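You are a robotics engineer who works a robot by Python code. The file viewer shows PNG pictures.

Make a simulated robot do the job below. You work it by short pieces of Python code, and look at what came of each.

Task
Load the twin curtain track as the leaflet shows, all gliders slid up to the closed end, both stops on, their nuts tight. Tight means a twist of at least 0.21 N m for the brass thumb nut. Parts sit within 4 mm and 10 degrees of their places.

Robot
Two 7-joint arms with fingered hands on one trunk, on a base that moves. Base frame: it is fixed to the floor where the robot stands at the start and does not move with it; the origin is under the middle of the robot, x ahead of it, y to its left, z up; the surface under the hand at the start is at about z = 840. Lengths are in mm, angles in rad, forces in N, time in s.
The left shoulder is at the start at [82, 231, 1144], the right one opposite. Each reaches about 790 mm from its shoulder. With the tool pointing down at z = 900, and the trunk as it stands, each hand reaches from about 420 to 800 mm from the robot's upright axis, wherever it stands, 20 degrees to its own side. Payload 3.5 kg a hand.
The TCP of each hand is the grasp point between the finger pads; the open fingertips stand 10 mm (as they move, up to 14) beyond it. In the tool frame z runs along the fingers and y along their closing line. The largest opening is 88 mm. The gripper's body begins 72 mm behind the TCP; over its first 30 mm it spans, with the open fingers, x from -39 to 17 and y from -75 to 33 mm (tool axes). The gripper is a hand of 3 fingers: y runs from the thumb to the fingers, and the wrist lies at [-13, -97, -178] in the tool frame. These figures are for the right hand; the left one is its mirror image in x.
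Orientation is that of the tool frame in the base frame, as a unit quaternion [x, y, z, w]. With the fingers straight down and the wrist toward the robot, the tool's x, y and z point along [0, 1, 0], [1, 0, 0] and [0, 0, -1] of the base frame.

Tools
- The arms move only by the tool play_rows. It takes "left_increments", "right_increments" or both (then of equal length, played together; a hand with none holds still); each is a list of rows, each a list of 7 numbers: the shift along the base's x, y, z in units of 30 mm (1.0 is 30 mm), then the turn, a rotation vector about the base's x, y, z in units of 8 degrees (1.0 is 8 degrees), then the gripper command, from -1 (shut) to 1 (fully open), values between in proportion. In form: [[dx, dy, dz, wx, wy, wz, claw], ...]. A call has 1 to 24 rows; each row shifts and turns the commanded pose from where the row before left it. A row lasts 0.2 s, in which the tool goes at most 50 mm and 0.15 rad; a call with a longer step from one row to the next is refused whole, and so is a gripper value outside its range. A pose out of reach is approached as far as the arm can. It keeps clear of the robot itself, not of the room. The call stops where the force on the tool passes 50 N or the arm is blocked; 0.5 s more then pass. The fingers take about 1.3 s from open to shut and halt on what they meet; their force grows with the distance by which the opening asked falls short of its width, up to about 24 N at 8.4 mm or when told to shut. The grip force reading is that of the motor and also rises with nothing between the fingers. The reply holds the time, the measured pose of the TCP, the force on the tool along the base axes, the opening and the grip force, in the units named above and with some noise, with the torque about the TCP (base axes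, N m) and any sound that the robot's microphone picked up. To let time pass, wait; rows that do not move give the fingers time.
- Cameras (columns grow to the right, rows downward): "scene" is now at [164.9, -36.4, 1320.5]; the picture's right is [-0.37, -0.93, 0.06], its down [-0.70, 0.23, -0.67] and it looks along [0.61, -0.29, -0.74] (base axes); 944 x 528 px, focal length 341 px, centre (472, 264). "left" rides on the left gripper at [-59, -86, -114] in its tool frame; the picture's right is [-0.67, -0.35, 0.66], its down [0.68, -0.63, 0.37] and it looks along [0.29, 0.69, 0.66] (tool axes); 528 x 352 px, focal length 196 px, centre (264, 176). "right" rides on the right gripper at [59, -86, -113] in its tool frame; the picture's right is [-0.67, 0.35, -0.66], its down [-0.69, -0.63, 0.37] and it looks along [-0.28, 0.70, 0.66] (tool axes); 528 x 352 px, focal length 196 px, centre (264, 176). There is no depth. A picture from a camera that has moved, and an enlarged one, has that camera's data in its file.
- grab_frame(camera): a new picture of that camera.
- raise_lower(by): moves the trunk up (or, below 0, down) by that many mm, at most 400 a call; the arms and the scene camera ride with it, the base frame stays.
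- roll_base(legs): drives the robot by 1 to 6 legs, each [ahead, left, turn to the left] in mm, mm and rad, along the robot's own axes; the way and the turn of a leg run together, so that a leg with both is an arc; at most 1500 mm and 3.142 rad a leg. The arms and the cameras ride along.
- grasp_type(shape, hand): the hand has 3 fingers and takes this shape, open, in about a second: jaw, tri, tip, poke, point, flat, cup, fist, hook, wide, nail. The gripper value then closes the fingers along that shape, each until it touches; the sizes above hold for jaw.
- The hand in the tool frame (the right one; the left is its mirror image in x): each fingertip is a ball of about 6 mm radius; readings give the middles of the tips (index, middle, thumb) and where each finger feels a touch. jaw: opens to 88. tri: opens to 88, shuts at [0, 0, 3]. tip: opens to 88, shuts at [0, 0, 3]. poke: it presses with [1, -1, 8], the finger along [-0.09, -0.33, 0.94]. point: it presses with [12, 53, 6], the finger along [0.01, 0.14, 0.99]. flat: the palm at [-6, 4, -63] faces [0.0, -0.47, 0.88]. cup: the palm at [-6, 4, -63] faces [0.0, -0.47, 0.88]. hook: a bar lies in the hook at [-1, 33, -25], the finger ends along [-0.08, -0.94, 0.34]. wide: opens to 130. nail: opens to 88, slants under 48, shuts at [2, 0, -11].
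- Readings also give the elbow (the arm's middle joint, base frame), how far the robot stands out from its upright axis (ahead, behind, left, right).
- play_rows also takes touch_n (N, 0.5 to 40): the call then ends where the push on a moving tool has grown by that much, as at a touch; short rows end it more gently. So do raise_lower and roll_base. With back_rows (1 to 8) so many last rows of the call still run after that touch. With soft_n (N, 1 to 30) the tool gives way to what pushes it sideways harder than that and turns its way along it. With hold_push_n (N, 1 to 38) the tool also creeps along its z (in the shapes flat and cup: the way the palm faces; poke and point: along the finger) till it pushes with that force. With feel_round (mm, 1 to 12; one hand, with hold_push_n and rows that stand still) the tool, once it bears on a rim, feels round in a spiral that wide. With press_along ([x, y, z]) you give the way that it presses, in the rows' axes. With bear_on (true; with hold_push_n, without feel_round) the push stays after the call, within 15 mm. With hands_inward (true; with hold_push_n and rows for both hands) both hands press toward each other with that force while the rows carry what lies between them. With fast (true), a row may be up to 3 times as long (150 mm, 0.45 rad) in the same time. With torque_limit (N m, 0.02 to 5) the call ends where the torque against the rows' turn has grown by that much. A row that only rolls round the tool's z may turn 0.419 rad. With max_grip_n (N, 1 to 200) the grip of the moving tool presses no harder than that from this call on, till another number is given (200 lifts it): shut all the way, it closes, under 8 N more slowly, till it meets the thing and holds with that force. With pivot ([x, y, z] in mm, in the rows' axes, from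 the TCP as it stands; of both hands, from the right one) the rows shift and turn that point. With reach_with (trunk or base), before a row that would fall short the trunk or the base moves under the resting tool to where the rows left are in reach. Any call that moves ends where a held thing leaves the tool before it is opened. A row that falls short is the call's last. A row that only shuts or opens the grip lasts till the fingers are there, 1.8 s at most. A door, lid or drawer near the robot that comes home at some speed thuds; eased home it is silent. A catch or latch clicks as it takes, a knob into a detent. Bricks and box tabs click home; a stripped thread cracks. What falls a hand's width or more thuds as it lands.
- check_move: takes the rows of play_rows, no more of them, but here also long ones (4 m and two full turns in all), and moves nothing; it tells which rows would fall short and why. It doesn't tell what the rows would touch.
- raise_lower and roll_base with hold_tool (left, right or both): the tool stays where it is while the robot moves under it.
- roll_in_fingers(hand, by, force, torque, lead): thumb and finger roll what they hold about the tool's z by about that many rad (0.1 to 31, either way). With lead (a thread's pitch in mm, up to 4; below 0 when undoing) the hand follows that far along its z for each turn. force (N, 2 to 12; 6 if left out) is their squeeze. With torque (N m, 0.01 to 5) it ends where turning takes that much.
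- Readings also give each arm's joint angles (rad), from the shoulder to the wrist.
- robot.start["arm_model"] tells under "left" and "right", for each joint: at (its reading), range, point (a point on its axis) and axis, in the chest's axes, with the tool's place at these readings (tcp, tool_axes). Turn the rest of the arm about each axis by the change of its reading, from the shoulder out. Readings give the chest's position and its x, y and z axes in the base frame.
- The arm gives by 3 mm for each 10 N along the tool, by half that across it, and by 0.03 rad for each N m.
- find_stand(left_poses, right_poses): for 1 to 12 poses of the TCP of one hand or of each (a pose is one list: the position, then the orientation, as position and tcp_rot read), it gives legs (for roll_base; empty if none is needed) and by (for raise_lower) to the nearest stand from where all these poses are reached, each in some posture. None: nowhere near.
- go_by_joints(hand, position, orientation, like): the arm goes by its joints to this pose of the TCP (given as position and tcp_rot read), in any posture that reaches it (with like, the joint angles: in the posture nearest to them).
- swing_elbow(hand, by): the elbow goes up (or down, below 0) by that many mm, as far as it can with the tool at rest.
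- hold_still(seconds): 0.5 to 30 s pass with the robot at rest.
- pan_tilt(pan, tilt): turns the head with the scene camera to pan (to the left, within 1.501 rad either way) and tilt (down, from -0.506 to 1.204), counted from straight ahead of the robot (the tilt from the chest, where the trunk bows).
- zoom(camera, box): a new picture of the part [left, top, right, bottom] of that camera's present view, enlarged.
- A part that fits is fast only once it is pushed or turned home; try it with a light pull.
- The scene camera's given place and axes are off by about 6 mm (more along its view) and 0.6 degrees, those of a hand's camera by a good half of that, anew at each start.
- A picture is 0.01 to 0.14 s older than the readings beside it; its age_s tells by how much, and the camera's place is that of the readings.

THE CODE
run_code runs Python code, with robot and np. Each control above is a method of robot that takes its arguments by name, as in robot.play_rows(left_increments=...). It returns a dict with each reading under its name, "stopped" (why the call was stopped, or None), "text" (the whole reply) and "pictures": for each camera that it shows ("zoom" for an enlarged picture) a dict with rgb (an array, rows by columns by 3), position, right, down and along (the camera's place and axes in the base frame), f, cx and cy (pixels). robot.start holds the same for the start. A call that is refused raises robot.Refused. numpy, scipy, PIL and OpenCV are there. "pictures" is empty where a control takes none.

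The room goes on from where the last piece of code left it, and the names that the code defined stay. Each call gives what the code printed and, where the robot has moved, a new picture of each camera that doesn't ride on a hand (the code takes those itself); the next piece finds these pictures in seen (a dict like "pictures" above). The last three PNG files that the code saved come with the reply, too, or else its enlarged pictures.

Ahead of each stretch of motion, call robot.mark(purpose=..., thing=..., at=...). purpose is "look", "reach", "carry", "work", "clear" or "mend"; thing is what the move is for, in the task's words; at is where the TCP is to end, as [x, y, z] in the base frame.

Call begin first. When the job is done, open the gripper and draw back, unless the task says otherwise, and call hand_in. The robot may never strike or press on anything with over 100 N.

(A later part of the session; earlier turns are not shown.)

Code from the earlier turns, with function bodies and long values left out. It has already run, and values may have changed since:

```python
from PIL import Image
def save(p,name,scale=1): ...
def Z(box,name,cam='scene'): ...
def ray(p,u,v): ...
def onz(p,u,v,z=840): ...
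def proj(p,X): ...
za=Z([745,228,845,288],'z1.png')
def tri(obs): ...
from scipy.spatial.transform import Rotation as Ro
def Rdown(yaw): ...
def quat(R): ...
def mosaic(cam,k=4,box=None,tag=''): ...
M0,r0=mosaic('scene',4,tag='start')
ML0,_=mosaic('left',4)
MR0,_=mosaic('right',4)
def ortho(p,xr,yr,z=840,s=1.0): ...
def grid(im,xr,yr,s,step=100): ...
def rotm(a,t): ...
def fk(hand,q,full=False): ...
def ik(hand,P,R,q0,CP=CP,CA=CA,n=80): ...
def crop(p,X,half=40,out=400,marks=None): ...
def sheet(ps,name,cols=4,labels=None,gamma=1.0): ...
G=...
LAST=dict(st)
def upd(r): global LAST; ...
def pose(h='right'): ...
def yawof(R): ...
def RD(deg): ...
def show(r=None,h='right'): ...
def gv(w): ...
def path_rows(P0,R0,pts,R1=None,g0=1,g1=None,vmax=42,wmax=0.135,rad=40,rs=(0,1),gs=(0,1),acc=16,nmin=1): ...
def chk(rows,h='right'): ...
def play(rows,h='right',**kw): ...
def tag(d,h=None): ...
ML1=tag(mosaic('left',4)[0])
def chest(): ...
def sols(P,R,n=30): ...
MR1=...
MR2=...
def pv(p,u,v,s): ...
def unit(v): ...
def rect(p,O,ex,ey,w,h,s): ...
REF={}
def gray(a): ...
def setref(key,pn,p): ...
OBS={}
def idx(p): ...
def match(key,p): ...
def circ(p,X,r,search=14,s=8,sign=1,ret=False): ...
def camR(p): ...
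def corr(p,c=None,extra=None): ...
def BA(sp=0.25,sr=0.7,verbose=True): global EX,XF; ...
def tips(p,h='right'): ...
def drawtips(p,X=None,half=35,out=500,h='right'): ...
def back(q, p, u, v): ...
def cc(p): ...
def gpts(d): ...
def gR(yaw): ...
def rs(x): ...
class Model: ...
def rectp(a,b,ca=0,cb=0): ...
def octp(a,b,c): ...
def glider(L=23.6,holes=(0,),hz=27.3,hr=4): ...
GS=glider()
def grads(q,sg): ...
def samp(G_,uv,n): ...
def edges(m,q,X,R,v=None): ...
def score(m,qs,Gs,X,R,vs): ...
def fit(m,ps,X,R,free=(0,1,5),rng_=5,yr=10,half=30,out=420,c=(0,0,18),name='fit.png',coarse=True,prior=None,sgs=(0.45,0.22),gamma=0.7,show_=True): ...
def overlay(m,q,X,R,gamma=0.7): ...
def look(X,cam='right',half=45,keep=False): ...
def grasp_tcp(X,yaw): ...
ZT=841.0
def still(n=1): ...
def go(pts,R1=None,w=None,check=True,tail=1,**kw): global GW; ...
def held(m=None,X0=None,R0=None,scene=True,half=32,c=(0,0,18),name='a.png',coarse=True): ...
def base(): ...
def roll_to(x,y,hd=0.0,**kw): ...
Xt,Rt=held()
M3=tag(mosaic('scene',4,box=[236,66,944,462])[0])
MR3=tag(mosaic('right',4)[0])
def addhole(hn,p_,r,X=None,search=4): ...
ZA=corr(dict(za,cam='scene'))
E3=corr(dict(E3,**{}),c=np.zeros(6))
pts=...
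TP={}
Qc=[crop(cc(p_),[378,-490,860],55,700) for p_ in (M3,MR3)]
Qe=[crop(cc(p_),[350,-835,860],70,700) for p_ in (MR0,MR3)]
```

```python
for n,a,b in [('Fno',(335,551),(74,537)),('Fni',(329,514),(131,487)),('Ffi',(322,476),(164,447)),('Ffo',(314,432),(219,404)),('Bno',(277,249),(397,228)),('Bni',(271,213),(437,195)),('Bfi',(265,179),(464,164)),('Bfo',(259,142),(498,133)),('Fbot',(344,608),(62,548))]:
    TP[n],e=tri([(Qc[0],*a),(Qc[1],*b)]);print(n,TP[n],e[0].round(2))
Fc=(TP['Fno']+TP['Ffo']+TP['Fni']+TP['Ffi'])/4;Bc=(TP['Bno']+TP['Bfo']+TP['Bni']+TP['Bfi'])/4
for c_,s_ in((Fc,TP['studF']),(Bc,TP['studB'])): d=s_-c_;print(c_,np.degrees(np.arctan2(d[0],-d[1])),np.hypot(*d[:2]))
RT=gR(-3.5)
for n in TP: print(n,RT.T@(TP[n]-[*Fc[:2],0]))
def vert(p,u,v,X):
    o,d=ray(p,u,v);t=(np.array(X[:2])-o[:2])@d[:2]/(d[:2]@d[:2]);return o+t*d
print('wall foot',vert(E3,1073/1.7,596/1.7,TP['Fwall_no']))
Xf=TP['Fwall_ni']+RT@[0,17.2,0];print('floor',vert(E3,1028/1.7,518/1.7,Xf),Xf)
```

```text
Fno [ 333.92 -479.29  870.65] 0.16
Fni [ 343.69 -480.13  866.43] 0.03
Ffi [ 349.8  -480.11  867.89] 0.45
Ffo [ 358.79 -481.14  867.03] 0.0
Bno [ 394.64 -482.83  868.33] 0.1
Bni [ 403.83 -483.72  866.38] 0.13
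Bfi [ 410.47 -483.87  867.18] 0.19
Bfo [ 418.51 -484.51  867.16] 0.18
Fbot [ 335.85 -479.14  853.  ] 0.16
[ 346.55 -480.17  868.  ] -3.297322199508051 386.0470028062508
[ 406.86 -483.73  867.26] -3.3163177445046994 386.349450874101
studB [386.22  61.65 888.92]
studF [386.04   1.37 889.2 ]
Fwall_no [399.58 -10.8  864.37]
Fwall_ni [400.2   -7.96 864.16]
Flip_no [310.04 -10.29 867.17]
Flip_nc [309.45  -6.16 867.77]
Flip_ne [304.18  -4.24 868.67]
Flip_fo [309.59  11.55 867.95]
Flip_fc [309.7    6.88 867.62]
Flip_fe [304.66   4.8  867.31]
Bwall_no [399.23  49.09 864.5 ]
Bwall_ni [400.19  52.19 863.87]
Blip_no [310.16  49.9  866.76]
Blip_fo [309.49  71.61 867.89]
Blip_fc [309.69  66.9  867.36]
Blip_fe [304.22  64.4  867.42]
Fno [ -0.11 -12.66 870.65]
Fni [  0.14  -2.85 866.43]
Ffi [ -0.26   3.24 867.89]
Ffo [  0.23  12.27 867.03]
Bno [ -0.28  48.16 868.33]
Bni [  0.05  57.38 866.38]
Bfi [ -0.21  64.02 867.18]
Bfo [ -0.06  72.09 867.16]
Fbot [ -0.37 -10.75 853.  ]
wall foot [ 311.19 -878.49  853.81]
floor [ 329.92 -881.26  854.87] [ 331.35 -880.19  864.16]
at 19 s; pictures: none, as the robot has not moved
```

```python
TY=-3.3;RT=gR(TY);TO=np.array([346.55,-480.17,0]);LB=dict(F=0.0,B=60.2)
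def TW(a,lane,z,b=0): return TO+RT@np.array([a,LB[lane]+b,0])+[0,0,z]
def TL(X): return RT.T@(np.array(X)-TO)
def hand_for(Xg,Rg,Xt,Rt):
    R=Rg@Rt.T;return np.array(Xg)-R@Xt,R
Th,Rh=hand_for(TW(338,'F',880),RT,Xt,Rt);print(Th)
robot.mark(purpose='carry',thing='white glider to the front lane',at=(Th-[0,0,24]).tolist())
go([Th+[0,25,70],Th],Rh,rad=60,max_grip_n=14)
Xt,Rt=held(X0=pose()[0]+pose()[1]@Xt,R0=pose()[1]@Rt)
MR4=tag(mosaic('right',6,box=[132,117.333,396,352])[0]);save(MR4,'b.png',0.8)
```

```text
[ 326.46 -815.58  909.02]
t 22.5 stop: None | P [ 324.8 -818.5  911.9] yaw -2.8 tilt [5.4 0.4] F [-0.4, -0.7, 0.0] T [-0.03, 0.0, 0.0] w 0.0 g 13.7 base [-150.7, -433.8, 0.009]
   > right_touch: [[5.3, 5.4, 0.3], [-8.8, 3.8, 1.7], [-0.3, -0.6, 1.0]]
   > right joints allow a turn about the tool's z of: [1.222, -0.175]
   err [-1.66 -2.92  2.88] rows 11 elbow [-21.3, -967.1, 1175.5]
held: foot in tool [ 1.47 -2.7  27.25] | rot vs nominal (deg, about tab-long, normal, up) [-7.99  2.03 -8.58] score 0.37 | world [ 324.73 -816.73  884.54]
at 22 s; pictures: scene, a.png, b.png
```

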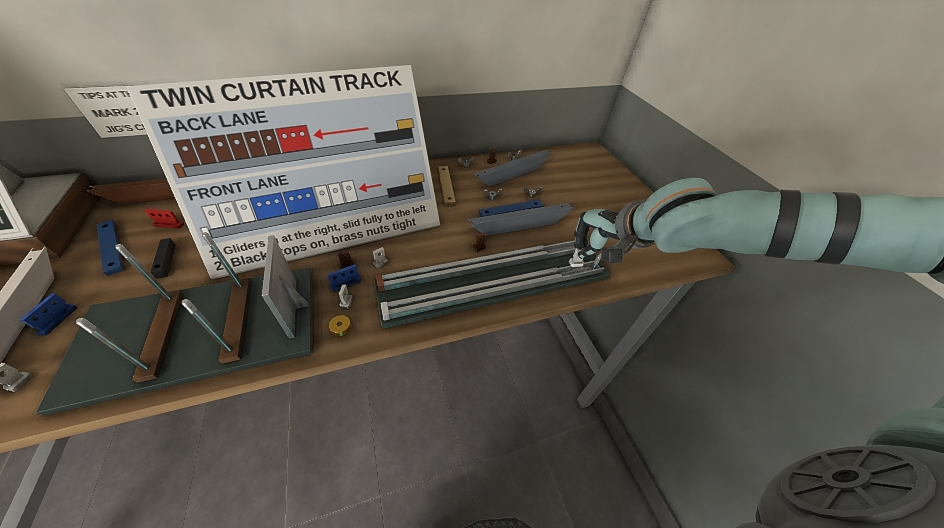

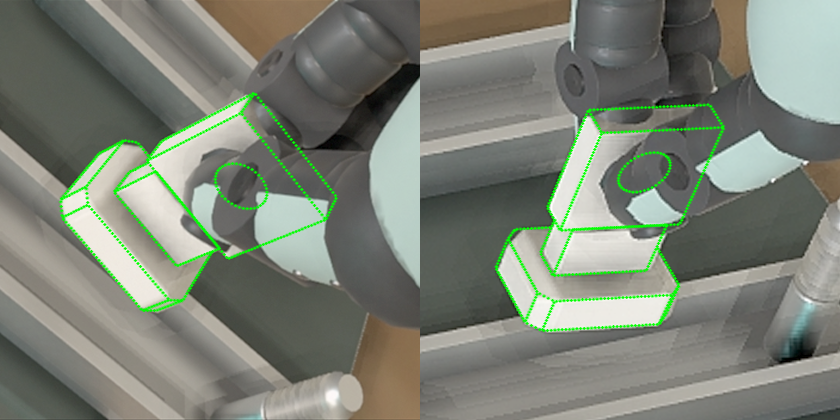

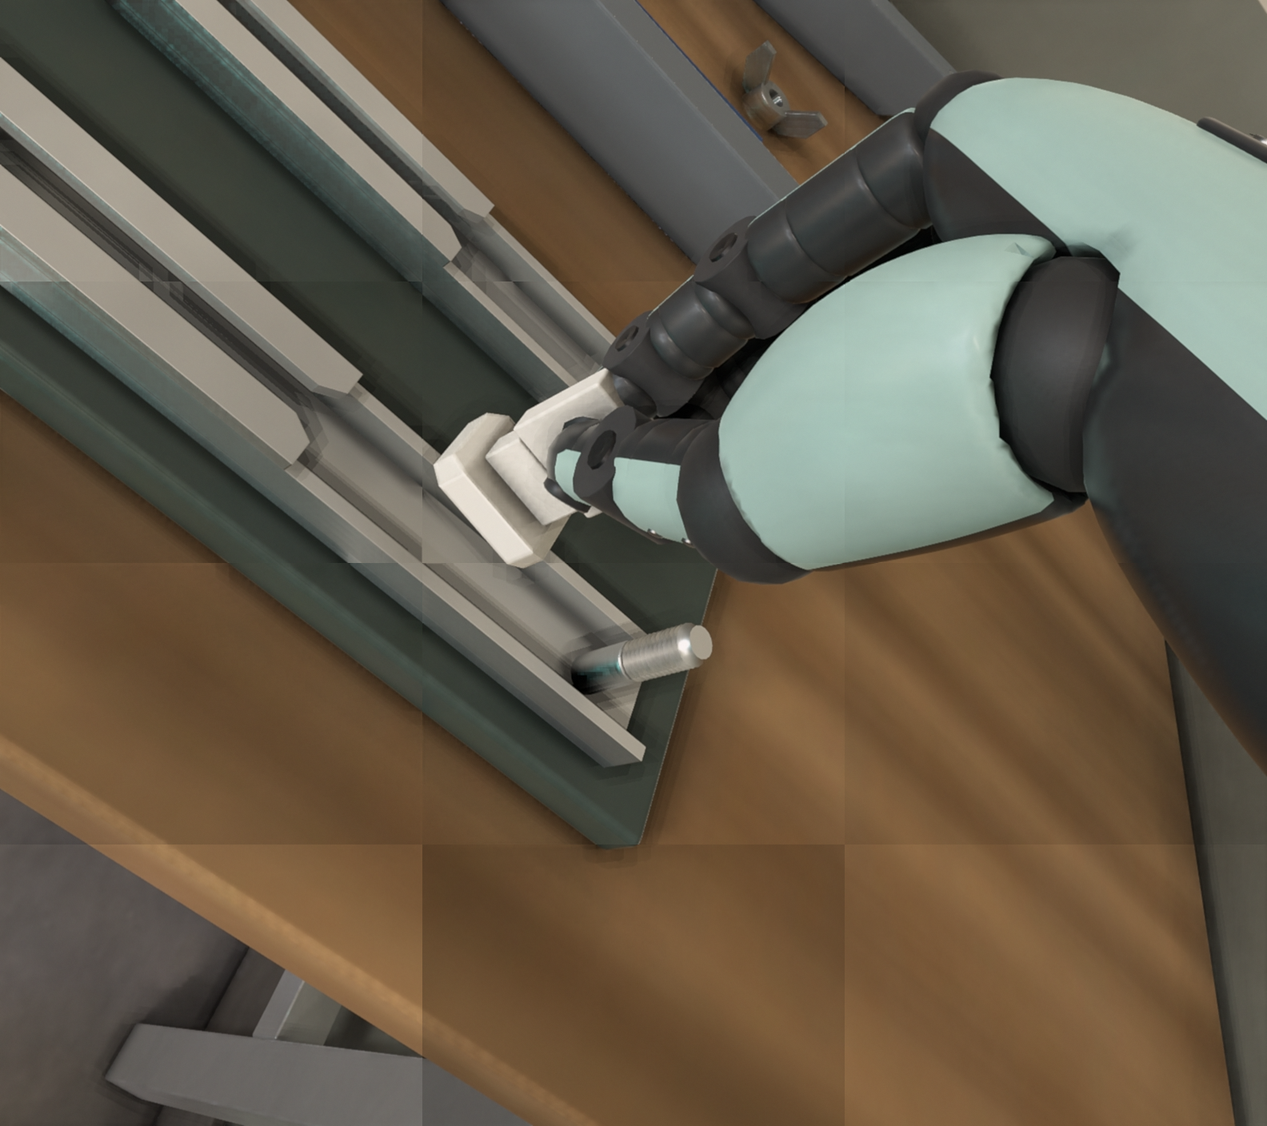

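```python
print(LAST['text'])
def lane_model(Wo=22.,tw=2.4,gap=7.0,zf=855.5,zw=864.3,zl=867.4,zb=853,a0=250,aL=310,aE=400,aS=386,zs=889,step=0.8):
    h=Wo/2;g=gap/2
    pr=[(rectp(aE-a0,tw,(aE+a0)/2,-h+tw/2),zb,zw),(rectp(aE-a0,tw,(aE+a0)/2,h-tw/2),zb,zw),(rectp(aE-a0,Wo-2*tw,(aE+a0)/2,0),zb,zf),
        ([(a0,-h),(aL,-h),(aL,-g-3),(aL-5.3,-g),(a0,-g)],zw,zl),([(a0,g),(aL-5.3,g),(aL,g+3),(aL,h),(a0,h)],zw,zl)]
    m=Model(pr,[([aS,0,zs],[1,0,0],[0,1,0],2.9)],step=step);k=m.P[:,0]>a0+1;m.P=m.P[k];m.T=m.T[k];return m
views=[corr(MR4),E3,ZA]
qs=[crop(p_,TW(345,'F',862),62,900) for p_ in views];Gs=[grads(q,1.6) for q in qs]
keys=['Wo','tw','gap','zf','zw','zl','zb','aL','aE','aS','zs'];val=dict(Wo=22.,tw=2.4,gap=7.0,zf=855.5,zw=864.3,zl=867.4,zb=853,aL=310,aE=400,aS=386,zs=889,db=0,dyaw=0)
def tsc(v):
    m=lane_model(**{k:v[k] for k in keys});R=gR(TY+v['dyaw']);X=TW(345,'F',0,v['db'])-R@[345,0,0]
    return score(m,qs,Gs,X,R,[m.vis(R.T@(q['position']-X)) for q in qs]),m,X,R
for stp in (0.5,0.25,0.12):
    for rep in range(2):
        for k_ in ['db','dyaw']+keys:
            c=[(tsc(dict(val,**{k_:val[k_]+d*stp*(0.4 if k_=='dyaw' else 1)}))[0],d) for d in (-2,-1,0,1,2)];val[k_]+=max(c)[1]*stp*(0.4 if k_=='dyaw' else 1)
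print({k:round(v,2) for k,v in val.items()});sc,m,X,R=tsc(val);print(sc)
sheet([overlay(m,q,X,R) for q in qs[:2]],'a.png',2)
```

```text
time_s: 22.5
left_position: [181.6, -33.6, 1120.8]
left_tcp_rot: [0.705, 0.709, 0.0, 0.001]
left_ft_force: [-0.2, 0.6, 0.0]
left_wrist_torque: [0.02, -0.02, 0.0]
left_width: 87.7
left_grasp_force: 0.0
left_shape: jaw
left_fingertips: [[-5.3, 48.8, 1.9], [8.6, 49.9, 3.1], [-0.5, -50.3, 2.0]]
left_joint angles: [1.824, 2.379, -1.213, 2.328, 2.279, -1.431, 0.85]
left_elbow: [-181.9, 68.6, 1218.9]
right_position: [324.8, -818.5, 911.9]
right_tcp_rot: [0.723, 0.689, 0.036, 0.03]
right_ft_force: [-0.4, -0.7, 0.0]
right_wrist_torque: [-0.03, 0.0, 0.0]
right_width: 0.0
right_grasp_force: 13.7
right_shape: jaw
right_fingertips: [[4.0, 3.1, 2.0], [-9.9, 7.1, 2.9], [0.6, -3.1, 2.0]]
right_touch: [[5.3, 5.4, 0.3], [-8.8, 3.8, 1.7], [-0.3, -0.6, 1.0]]
right_joint angles: [0.552, 1.798, -0.639, 2.164, 1.143, -0.848, 1.33]
right_elbow: [-21.3, -967.1, 1175.5]
right joints allow a turn about the tool's z of: [1.222, -0.175]
trunk travel left (down, up): [-199.0, 256.0]
robot x, y, heading: [-150.7, -433.8, 0.009]
stands out: [511.0, 249.0, 577.0, 604.0]
chest position: [-125.2, -435.8, 1122.0]
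chest axes: [[0.985, 0.0081, -0.1721], [-0.0082, 1.0, 0.0001], [0.1721, 0.0013, 0.9851]]
head pan, tilt: [-0.386, 0.67]
{'Wo': 23.12, 'tw': 2.9, 'gap': 7.12, 'zf': 856.38, 'zw': 864.43, 'zl': 867.4, 'zb': 853.5, 'aL': 309.62, 'aE': 399.63, 'aS': 385.62, 'zs': 889.75, 'db': -0.88, 'dyaw': -0.2}
1.0476062055166813
at 22 s; pictures: a.png
```

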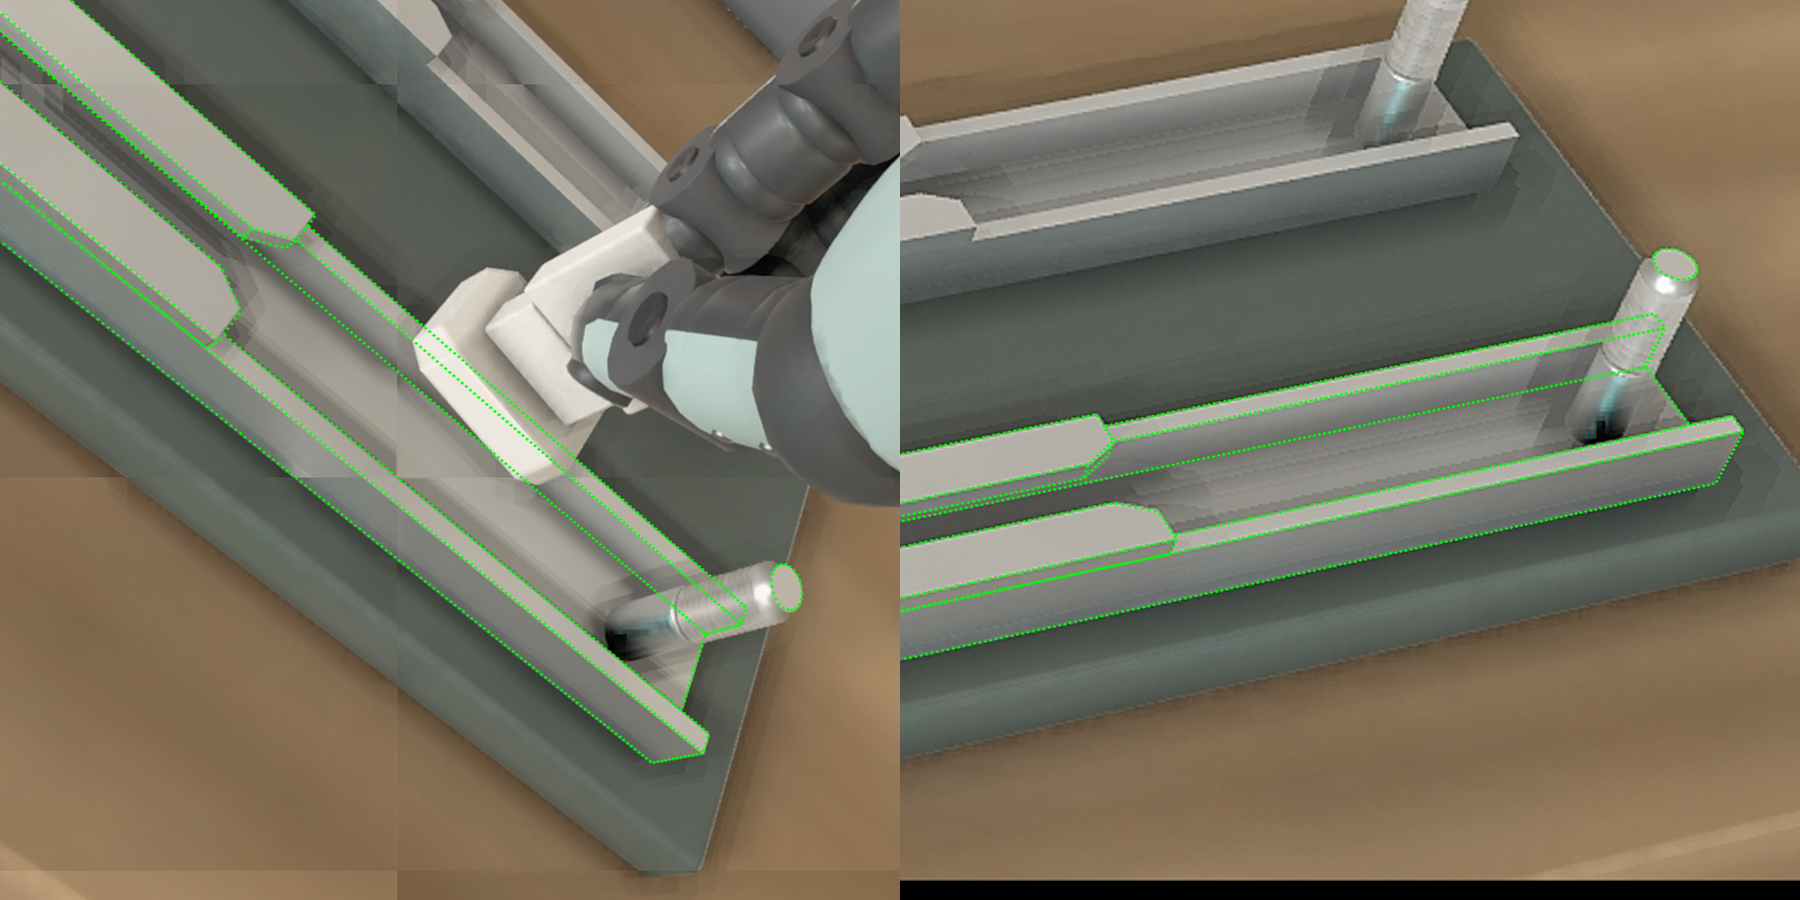

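```python
TY=-3.45;RT=gR(TY);ZF=856.4;ZW=864.4
LM=lane_model(**{k:val[k] for k in keys})
def reg(p,lane):
    """shift the camera so that the lane lies at its known place"""
    X0=TW(0,lane,0);X,R,sc,ov=fit(LM,[p],X0,RT,free=(0,1),half=55,out=660,c=(340,0,862),coarse=False,sgs=(0.7,0.3),show_=False)
    q=dict(p);q['position']=p['position']-(X-X0);return q,RT.T@(X-X0),ov[0]
def rel(m,lane,Xt,Rt,half=32,c=(0,0,18),coarse=False,name='a.png'):
    P,R=pose();X0=P+R@Xt;R0=R@Rt
    ph,d1,o1=reg(look((X0+TW(335,lane,862))/2,half=55),lane);ps,d2,o2=reg(look(X0,'scene',half=55),lane)
    X,Rg,sc,ov=fit(m,[ph,ps],X0,R0,free=(0,1,2,3,4,5),rng_=2,yr=7.5,half=half,c=c,coarse=coarse,show_=False,out=500,sgs=(0.8,0.45,0.22))
    sheet([overlay(LM,o,TW(0,lane,0),RT,1) for o in ov],name,2)
    L=TL(X)-[0,LB[lane],0];rv=np.degrees(Ro.from_matrix(RT.T@Rg).as_rotvec())
    print('lane shift hand',d1[:2],'scene',d2[:2],'| part a,b,z',L,'rot',rv,'score %.2f'%sc)
    Xt=R.T@(X-P);Rt=R.T@Rg;print('    in tool',Xt,np.degrees(Ro.from_matrix(np.diag([-1,1,-1.])@Rt).as_rotvec()))
    return Xt,Rt,L,rv
Xt,Rt,L,rv=rel(GS,'F',Xt,Rt)
Th,Rh=hand_for(TW(335,'F',868.5),RT,Xt,Rt);print(Th,yawof(Rh))
go([Th],Rh,acc=8,vmax=10,tail=2)
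Xt,Rt,L,rv=rel(GS,'F',Xt,Rt)
```

```text
lane shift hand [ 0.05 -0.12] scene [ 0.37 -0.3 ] | part a,b,z [337.36  -1.01 884.07] rot [-2.94  2.94 -7.87] score 0.34
    in tool [ 1.36 -2.23 27.76] [-8.21  1.95 -8.71]
[ 324.74 -814.83  896.33] 5.461376364597539
t 23.3 stop: None | P [ 325.7 -815.1  893.5] yaw 5.5 tilt [ 8.6 -1.6] F [-0.1, -0.7, -0.3] T [0.01, -0.03, -0.01] w 0.0 g 13.5 base [-150.7, -433.8, 0.009]
   > left_mean force: [0.06, -0.09, 0.27]
   > right_mean force: [-0.1, -0.04, -0.03]
   > right_touch: [[5.2, 4.7, 1.0], [-8.7, 3.7, 1.9], [-0.1, -0.9, 1.0]]
   > right joints allow a turn about the tool's z of: [1.222, -0.175]
   err [ 0.96 -0.27 -2.83] rows 2 elbow [-22.6, -969.0, 1170.9]
lane shift hand [ 0.52 -0.55] scene [ 0.45 -0.29] | part a,b,z [333.78   0.52 866.95] rot [0.24 0.53 1.86] score 0.31
    in tool [ 2.71 -2.46 26.38] [-8.27  2.42 -6.91]
at 23 s; pictures: scene, a.png
```

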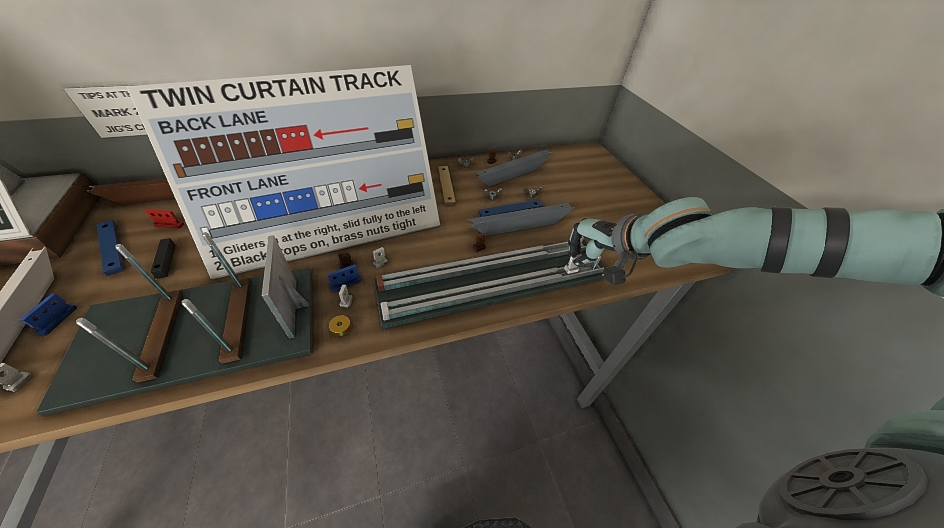

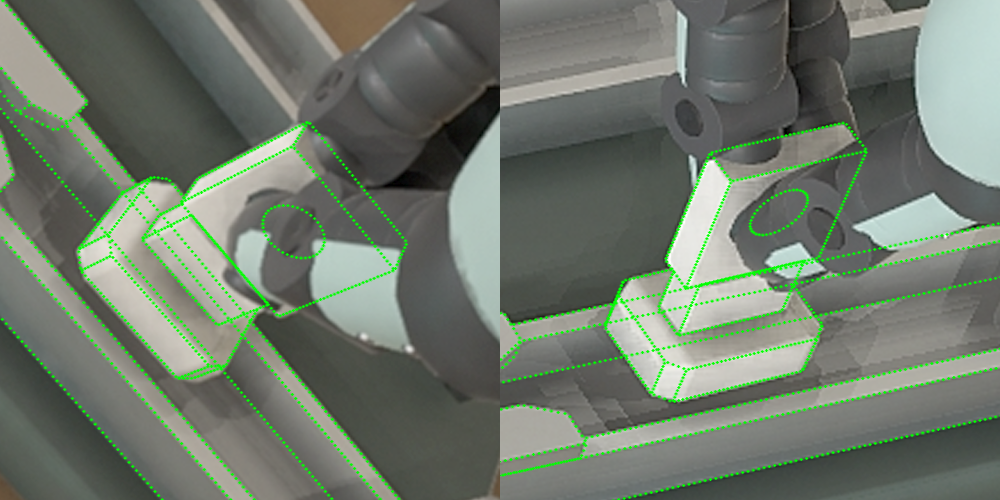

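```python
Th,Rh=hand_for(TW(334,'F',ZF+0.3),RT,Xt,Rt);P,R=pose()
Tm=Th.copy();Tm[2]=P[2]-0.5
go([Tm,Th],Rh,acc=2,vmax=4,rad=0.5,rs=(0,0.3),touch_n=3,tail=1)
Xt,Rt,L,rv=rel(GS,'F',Xt,Rt)
```

```text
t 24.6 stop: None | P [ 325.3 -813.5  884.5] yaw 3.6 tilt [ 8.1 -2.3] F [0.5, -1.0, 0.2] T [0.0, 0.0, 0.02] w 0.0 g 13.9 base [-150.7, -433.8, 0.009]
   > right_touch: [[4.4, 4.9, 1.5], [-8.9, 3.0, 1.7], [0.5, -0.3, 0.8]]
   > right joints allow a turn about the tool's z of: [1.222, -0.175]
   err [0.05 1.51 1.23] rows 4 elbow [-21.4, -970.5, 1160.5]
lane shift hand [0.2  0.88] scene [ 0.49 -0.29] | part a,b,z [333.51   0.59 857.23] rot [0.52 0.3  0.74] score 0.24
    in tool [ 1.6  -2.   27.21] [-7.55  2.59 -6.14]
at 25 s; pictures: scene, a.png
```

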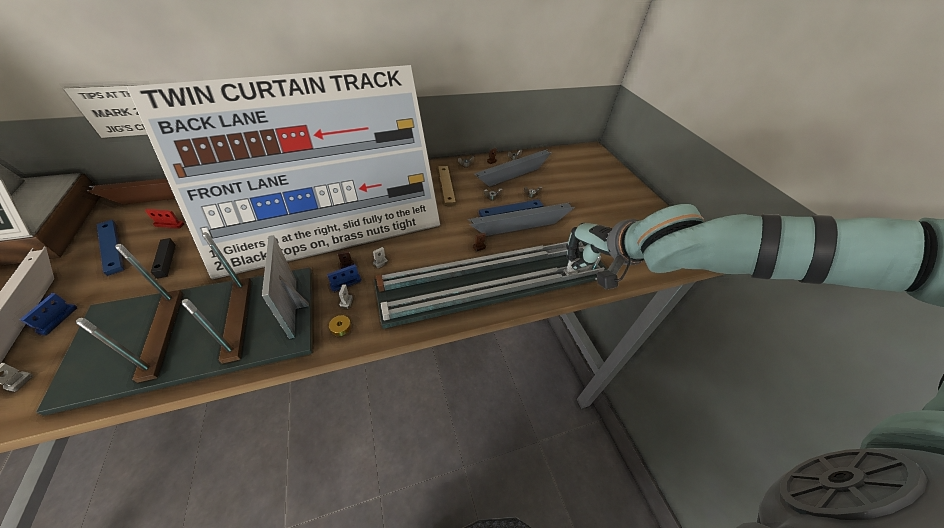

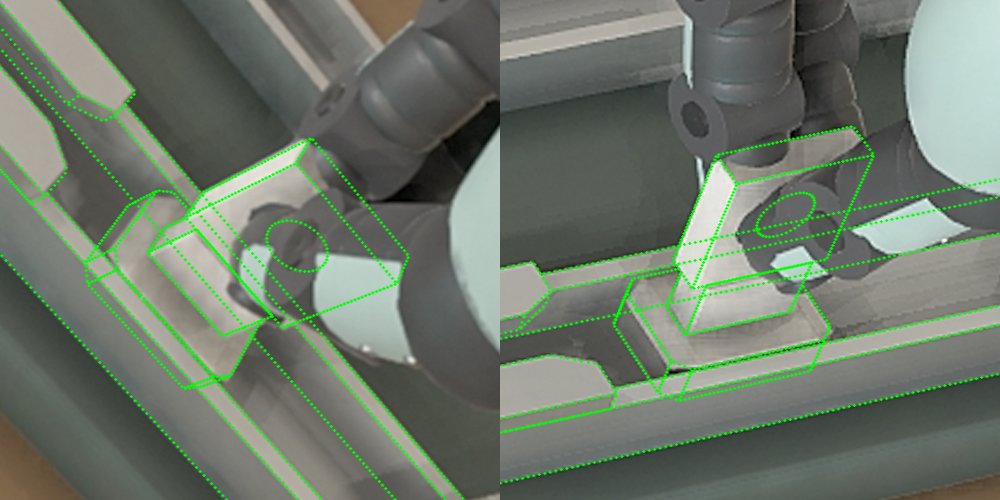

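```python
robot.mark(purpose='work',thing='slide the white glider to the closed end',at=(pose()[0]+RT@[-321,0,0]).tolist())
P,R=pose()
go([P+RT@[-45,-0.4,-0.3]],None,acc=5,vmax=5,touch_n=4,tail=0)
Xt,Rt,L,rv=rel(GS,'F',Xt,Rt)
```

```text
t 27.1 stop: stopped in row 10 (right hand): the force on the tool changed by as much as was asked; the commanded pose now lies on the row's line, as far along as the tool got | P [ 326.5 -778.6  884.4] yaw 3.5 tilt [ 8.2 -2.3] F [0.0, 0.2, 1.2] T [0.05, -0.02, 0.0] w 0.0 g 13.6 base [-150.7, -433.7, 0.009]
   > right_touch: [[5.0, 4.2, 2.0], [-10.5, 2.0, 3.3], [0.3, -1.3, 0.5]]
   > right joints allow a turn about the tool's z of: [1.047, -0.349]
   > stopped in row 10 (right hand): the force on the tool changed by as much as was asked; the commanded pose now lies on the row's line, as far along as the tool got
   err [ -1.11 -10.04   0.2 ] rows 11 elbow [-2.8, -966.4, 1132.7]
lane shift hand [0.26 0.32] scene [ 2.38 -0.34] | part a,b,z [298.88   1.24 855.15] rot [ 0.18 -0.32  2.01] score 0.17
    in tool [ 1.24 -0.87 29.4 ] [-8.07  2.08 -4.74]
at 27 s; pictures: scene, a.png
```

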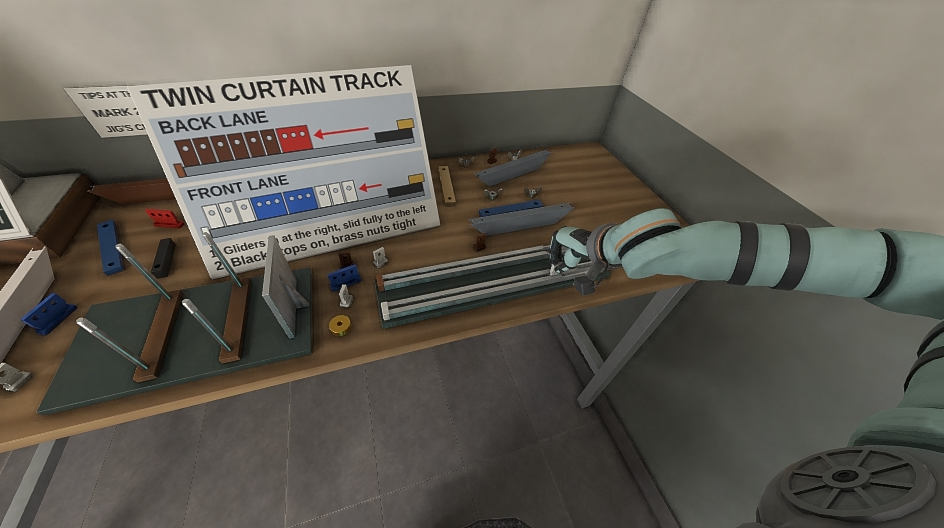

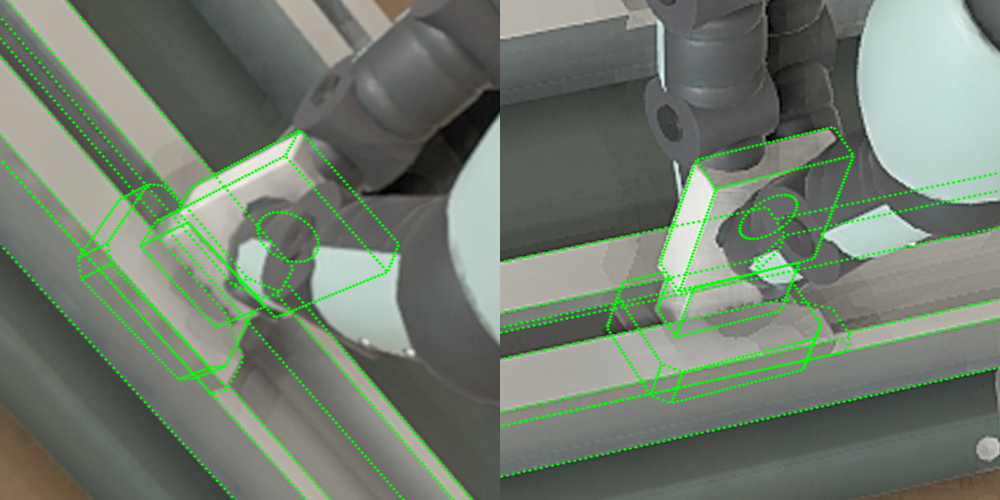

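```python
P,R=pose();print(TL(P))
go([P+RT@[-140,0,0]],None,acc=8,vmax=20,max_grip_n=6,tail=2)
P,R=pose();print(TL(P))
p=look(P-[0,0,12],half=35);ps=look(P-[0,0,12],'scene',half=35)
sheet([crop(p,P-[0,0,12],35,500),crop(ps,P-[0,0,12],35,500)],'a.png',2)
```

```text
[299.1   -2.05 884.4 ]
t 29.6 stop: None | P [ 334.2 -637.6  884.6] yaw 3.5 tilt [ 8.2 -2.3] F [0.9, -0.7, 1.5] T [0.03, 0.02, 0.0] w 0.0 g 5.6 base [-150.6, -433.8, 0.009]
   > left_mean force: [0.18, 0.24, -0.22]
   > right_mean force: [1.0, -1.24, 1.84]
   > right_touch: [[4.9, 4.1, 1.8], [-9.8, 4.0, 2.9], [-0.2, -1.3, 0.9]]
   > right joints allow a turn about the tool's z of: [0.698, -5.411]
   err [-0.72  1.25  0.2 ] rows 10 elbow [94.7, -913.3, 1028.8]
[157.89  -2.85 884.6 ]
at 30 s; pictures: scene, a.png
```

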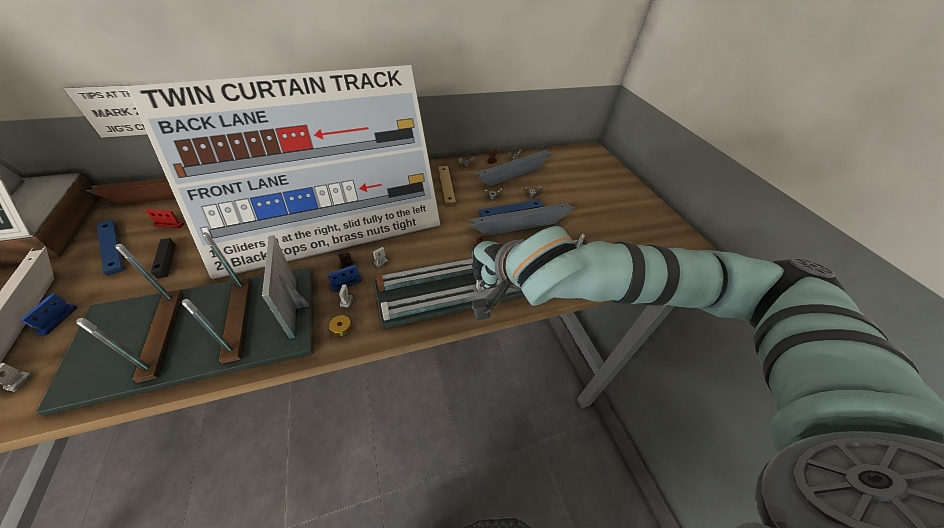

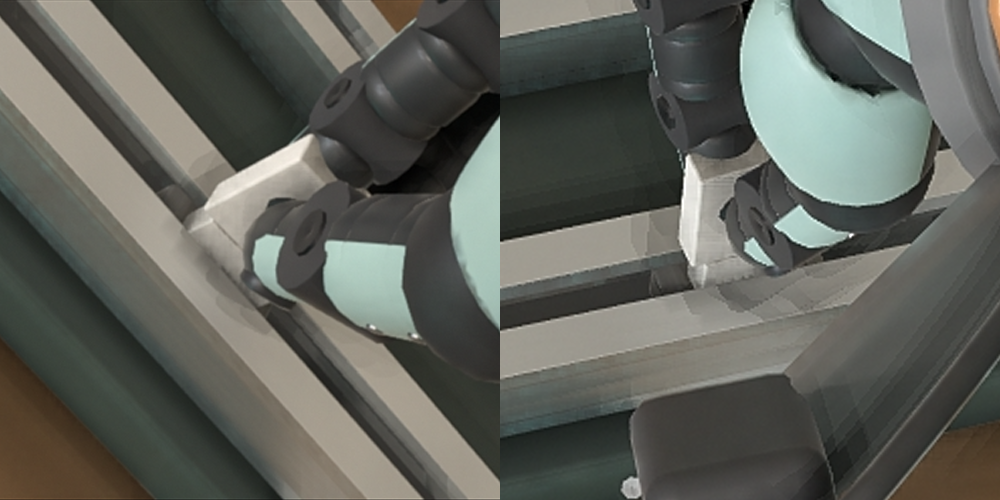

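```python
P,R=pose();L=TL(P)
go([TW(22,'F',L[2]+0.2,L[1]+1.0)],None,acc=10,vmax=25,tail=0)
P,R=pose();print(TL(P))
go([P+RT@[-14,0,0]],None,acc=3,vmax=3,touch_n=3,tail=0)
P,R=pose();print(TL(P))
p=look(P-[0,0,12],half=35);ps=look(P-[0,0,12],'scene',half=35)
sheet([crop(p,P-[0,0,12],35,500),crop(ps,P-[0,0,12],35,500)],'a.png',2)
```

```text
t 31.7 stop: None | P [ 345.  -504.   884.6] yaw 3.5 tilt [ 8.2 -2.3] F [0.9, -1.5, 3.5] T [0.05, 0.01, 0.03] w 0.0 g 6.0 base [-150.6, -433.8, 0.009]
   > right_touch: [[4.4, 3.9, 2.2], [-8.7, 3.8, 2.8], [0.3, -2.0, 2.3]]
   > right joints allow a turn about the tool's z of: [0.349, -5.585]
   err [ 1.62 -1.98 -0.2 ] rows 8 elbow [173.2, -793.9, 990.2]
[ 23.88  -0.11 884.6 ]
t 33.4 stop: stopped in row 6 (right hand): the force on the tool changed by as much as was asked; the commanded pose now lies on the row's line, as far along as the tool got | P [ 346.  -491.6  884.6] yaw 3.5 tilt [ 8.2 -2.3] F [0.1, -1.5, 3.7] T [-0.02, -0.01, -0.01] w 0.0 g 5.9 base [-150.7, -433.8, 0.009]
   > right_touch: [[4.2, 3.0, 2.6], [-8.3, 3.3, 2.9], [0.0, -2.5, 2.4]]
   > right joints allow a turn about the tool's z of: [0.349, -5.585]
   > stopped in row 6 (right hand): the force on the tool changed by as much as was asked; the commanded pose now lies on the row's line, as far along as the tool got
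   err [ 0.16 -1.57  0.  ] rows 6 elbow [178.9, -778.3, 986.2]
[ 11.44   0.14 884.6 ]
at 33 s; pictures: scene, a.png
```

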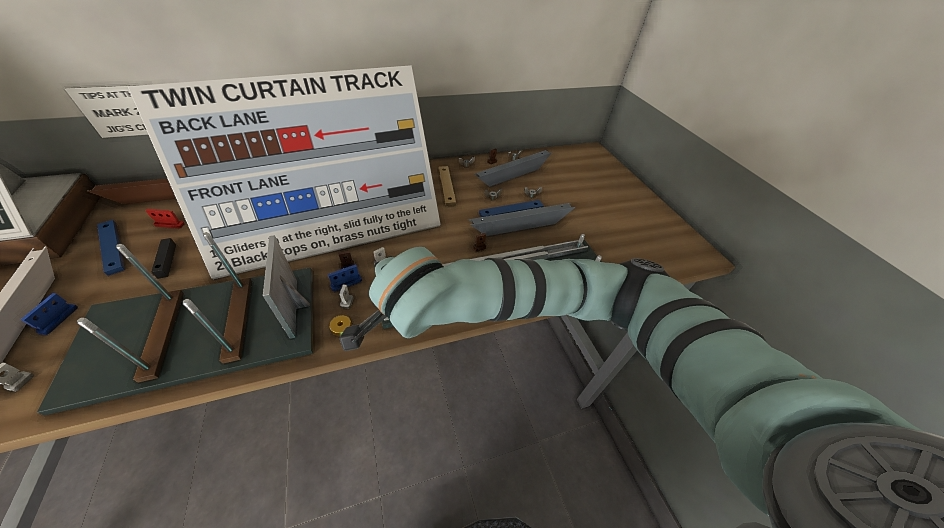

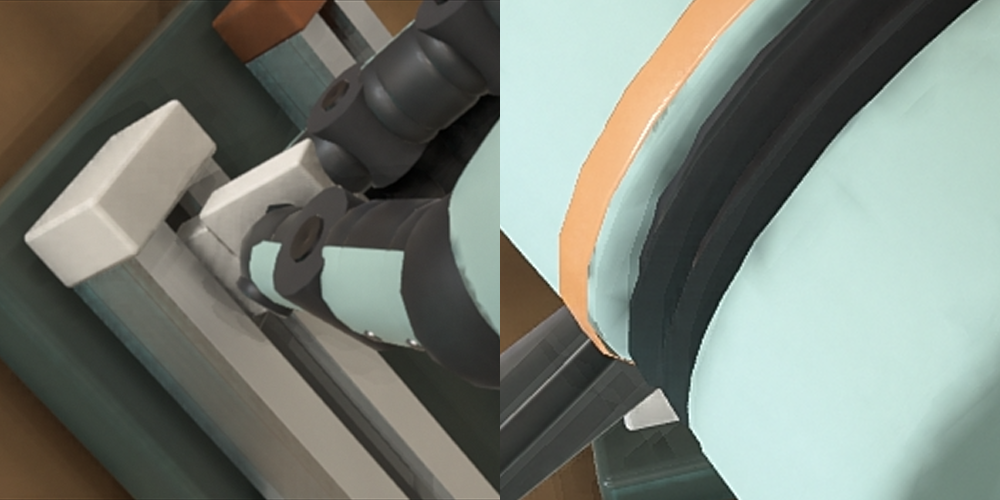

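```python
init=dict(w1=(18,[M0,ML1]),w2=(-62,[M0,ML1]),w3=(-15,[M0,ML0]),w5=(-50,[M3,MR3,M0]),w6=(5,[M3,MR3,MR0]),b1=(25,[M0,ML1]),b2=(0,[M0,ML1]),b3=(65,[M0,ML1]),b4=(-80,[M3,MR3,M0]),b5=(-75,[M3,M0]),b6=(-60,[M0,M3]))
GP={};ov=[]
for n,(ta,ps_) in init.items():
    y0=((ta+90)+90)%180-90
    X,R,sc,o=fit(GS,[cc(p_) for p_ in ps_],[G[n][0]+3,G[n][1]+4,ZT],gR(y0),rng_=9,yr=30,show_=False,out=300)
    GP[n]=(X,yawof(R));print(n,X,'%.1f %.2f'%(yawof(R),sc));ov+=o[:2]
sheet(ov,'a.png',6,[n for n in init for i in (0,1)])
```

```text
w1 [638.16 266.3  841.  ] -91.8 0.38
w2 [372.93 188.95 841.  ] 9.1 0.36
w3 [401.1    4.58 841.  ] 58.7 0.45
w5 [ 471.24 -489.51  841.  ] 19.7 0.36
w6 [ 399.2 -418.   841. ] -114.6 0.42
b1 [615.84 124.16 841.  ] -56.8 0.27
b2 [459.28 184.39 841.  ] -98.3 0.23
b3 [369.38 128.95 841.  ] -22.3 0.33
b4 [ 483.36 -430.31  841.  ] -0.7 0.25
b5 [ 454.97 -683.96  841.  ] 6.0 0.28
b6 [ 749.39 -838.99  841.  ] 17.6 0.28
at 33 s; pictures: a.png
```

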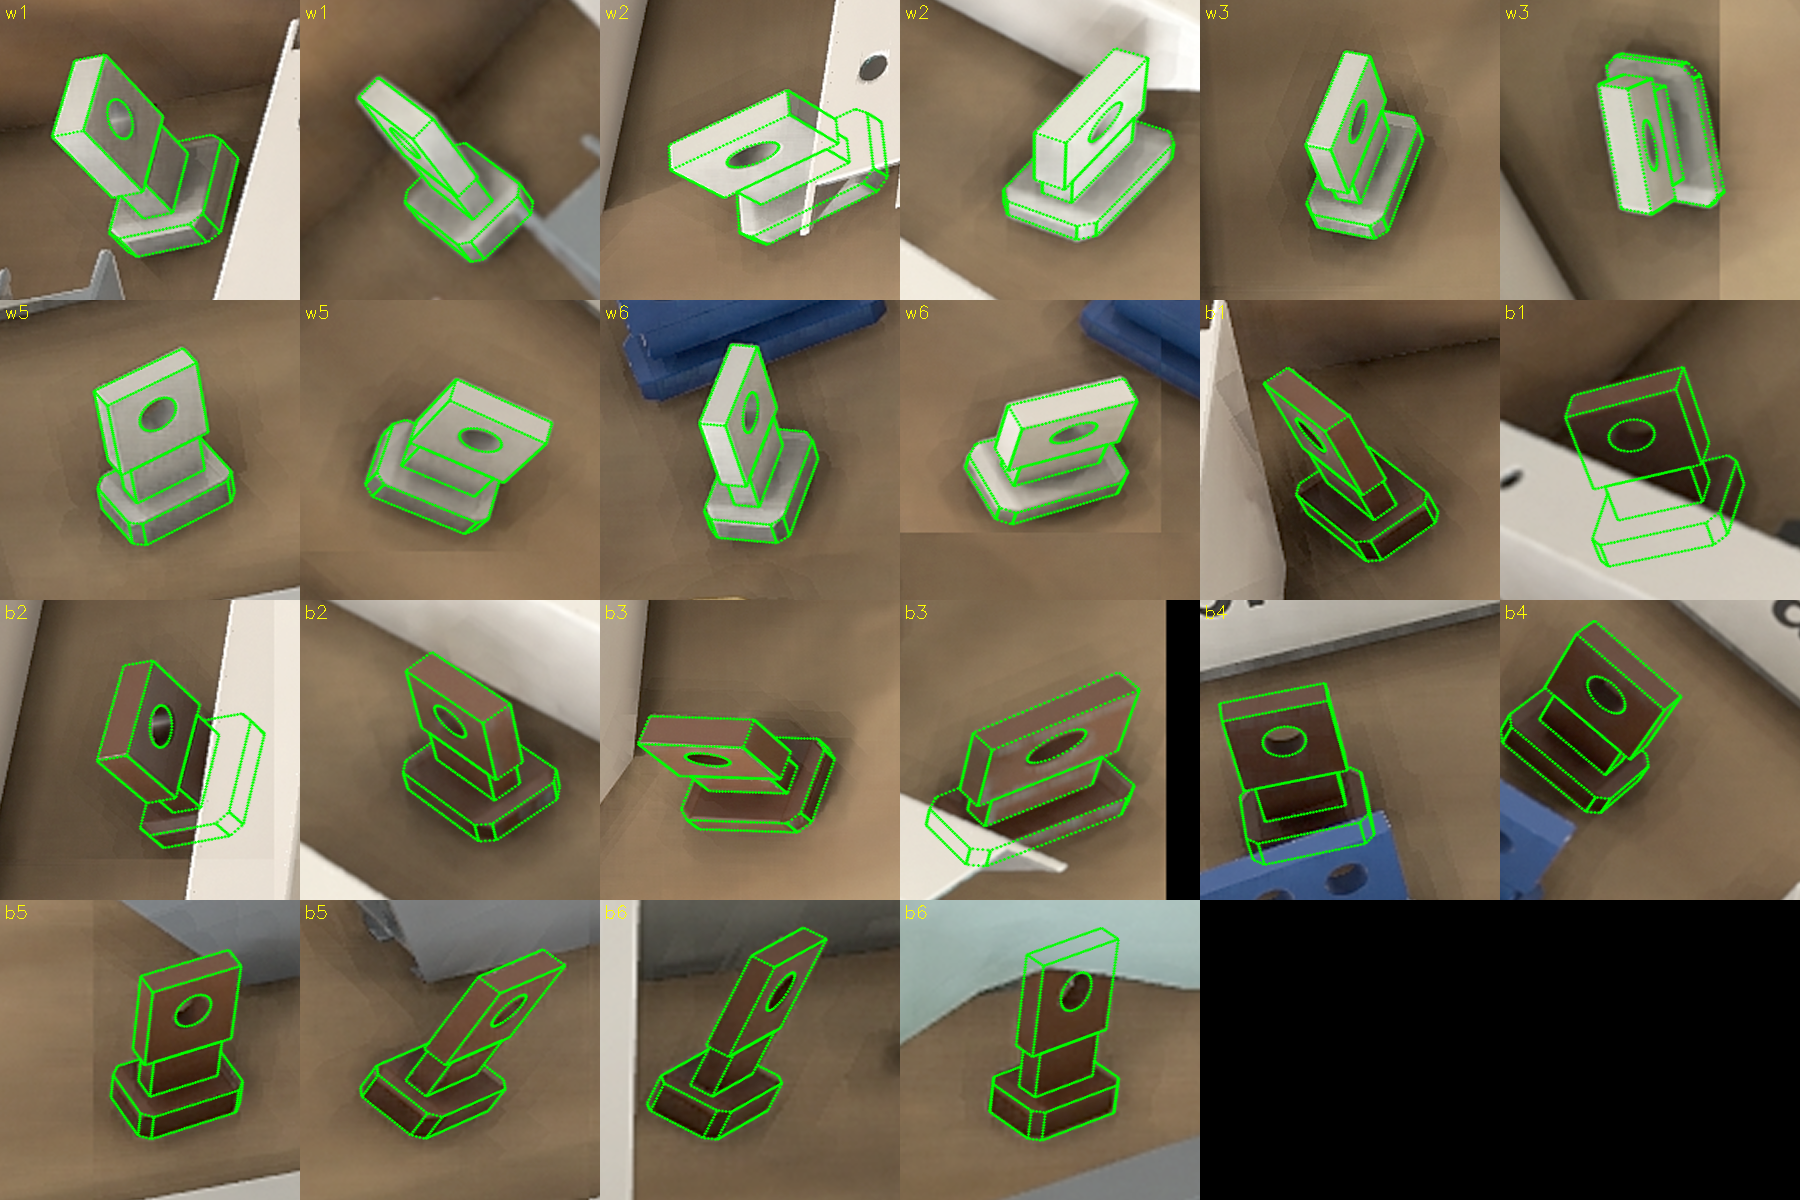

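```python
best=[]
for L_ in (45.6,47.6,49.6,51.6):
    for sp in (12,13,14,15):
        m=glider(L_,(-sp,0,sp),hr=3.6);X,R,sc,o=fit(m,[cc(M0),cc(MR1),cc(MR0)],[502,-4,ZT],gR(65),rng_=4,yr=7.5,half=40,show_=False,out=400);best.append((sc,L_,sp,X,yawof(R)))
best.sort(key=lambda b:-b[0]);print(best[:4])
_,LL,sp,_,_=best[0];GL=glider(LL,(-sp,0,sp),hr=3.6);ov=[]
for n,(X0,y0,ps_) in dict(bl1=([502,-4],65,[M0,MR1]),bl2=([446,-438],10,[M3,MR3]),red=([698,-116],-25,[M0,MR2])).items():
    X,R,sc,o=fit(GL,[cc(p_) for p_ in ps_],X0+[ZT],gR(y0),rng_=8,yr=15,half=40,show_=False,out=400);GP[n]=(X,yawof(R));print(n,X,yawof(R),sc);ov+=o
def stopm(L=84,W=16,H=18,e=12,hr=4.6): return Model([(rectp(L,W,e-L/2,0),0,H)],[([0,0,H],[1,0,0],[0,1,0],hr)])
best=[]
for L_ in (82,84,86,88):
  for W_ in (15,16,17):
    for e in (10,12,14):
        X,R,sc,o=fit(stopm(L_,W_,18,e),[cc(M0),cc(MR1),cc(MR0)],[561.8,-130.3,ZT],gR(-90),half=60,c=(-30,0,9),show_=False,out=500,coarse=False,sgs=(0.6,0.3));best.append((sc,L_,W_,e,X,yawof(R),o))
best.sort(key=lambda b:-b[0]);print([b[:6] for b in best[:4]])
sheet(ov,'a.png',3);sheet(best[0][6],'b.png',3)
```

```text
[(np.float64(0.3330200529239294), 51.6, 14, array([502.03,  -4.94, 841.  ]), np.float64(61.66236713700161)), (np.float64(0.3304756942160743), 51.6, 13, array([501.95,  -4.88, 841.  ]), np.float64(61.67632806284024)), (np.float64(0.3294392295438455), 51.6, 15, array([501.95,  -4.88, 841.  ]), np.float64(61.677007557481595)), (np.float64(0.32673584444013737), 51.6, 12, array([501.97,  -4.88, 841.  ]), np.float64(61.66995921183395))]
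bl1 [502.06  -4.98 841.  ] 61.68655678040195 0.3803822447494858
bl2 [ 444.09 -435.94  841.  ] 10.301822937999372 0.21300007332897886
red [ 699.33 -117.64  841.  ] -23.89197906169235 0.2844947504351091
[(np.float64(0.35626857973022713), 84, 16, 12, array([ 561.76, -130.38,  841.  ]), np.float64(-89.87691094828115)), (np.float64(0.34321646422951896), 84, 15, 12, array([ 561.82, -130.28,  841.  ]), np.float64(-89.72610427941254)), (np.float64(0.3427604080295204), 82, 16, 12, array([ 562.03, -130.43,  841.  ]), np.float64(-89.7979951376569)), (np.float64(0.33062311703228986), 86, 16, 12, array([ 561.86, -130.38,  841.  ]), np.float64(-89.92052427928314))]
at 33 s; pictures: a.png, b.png
```

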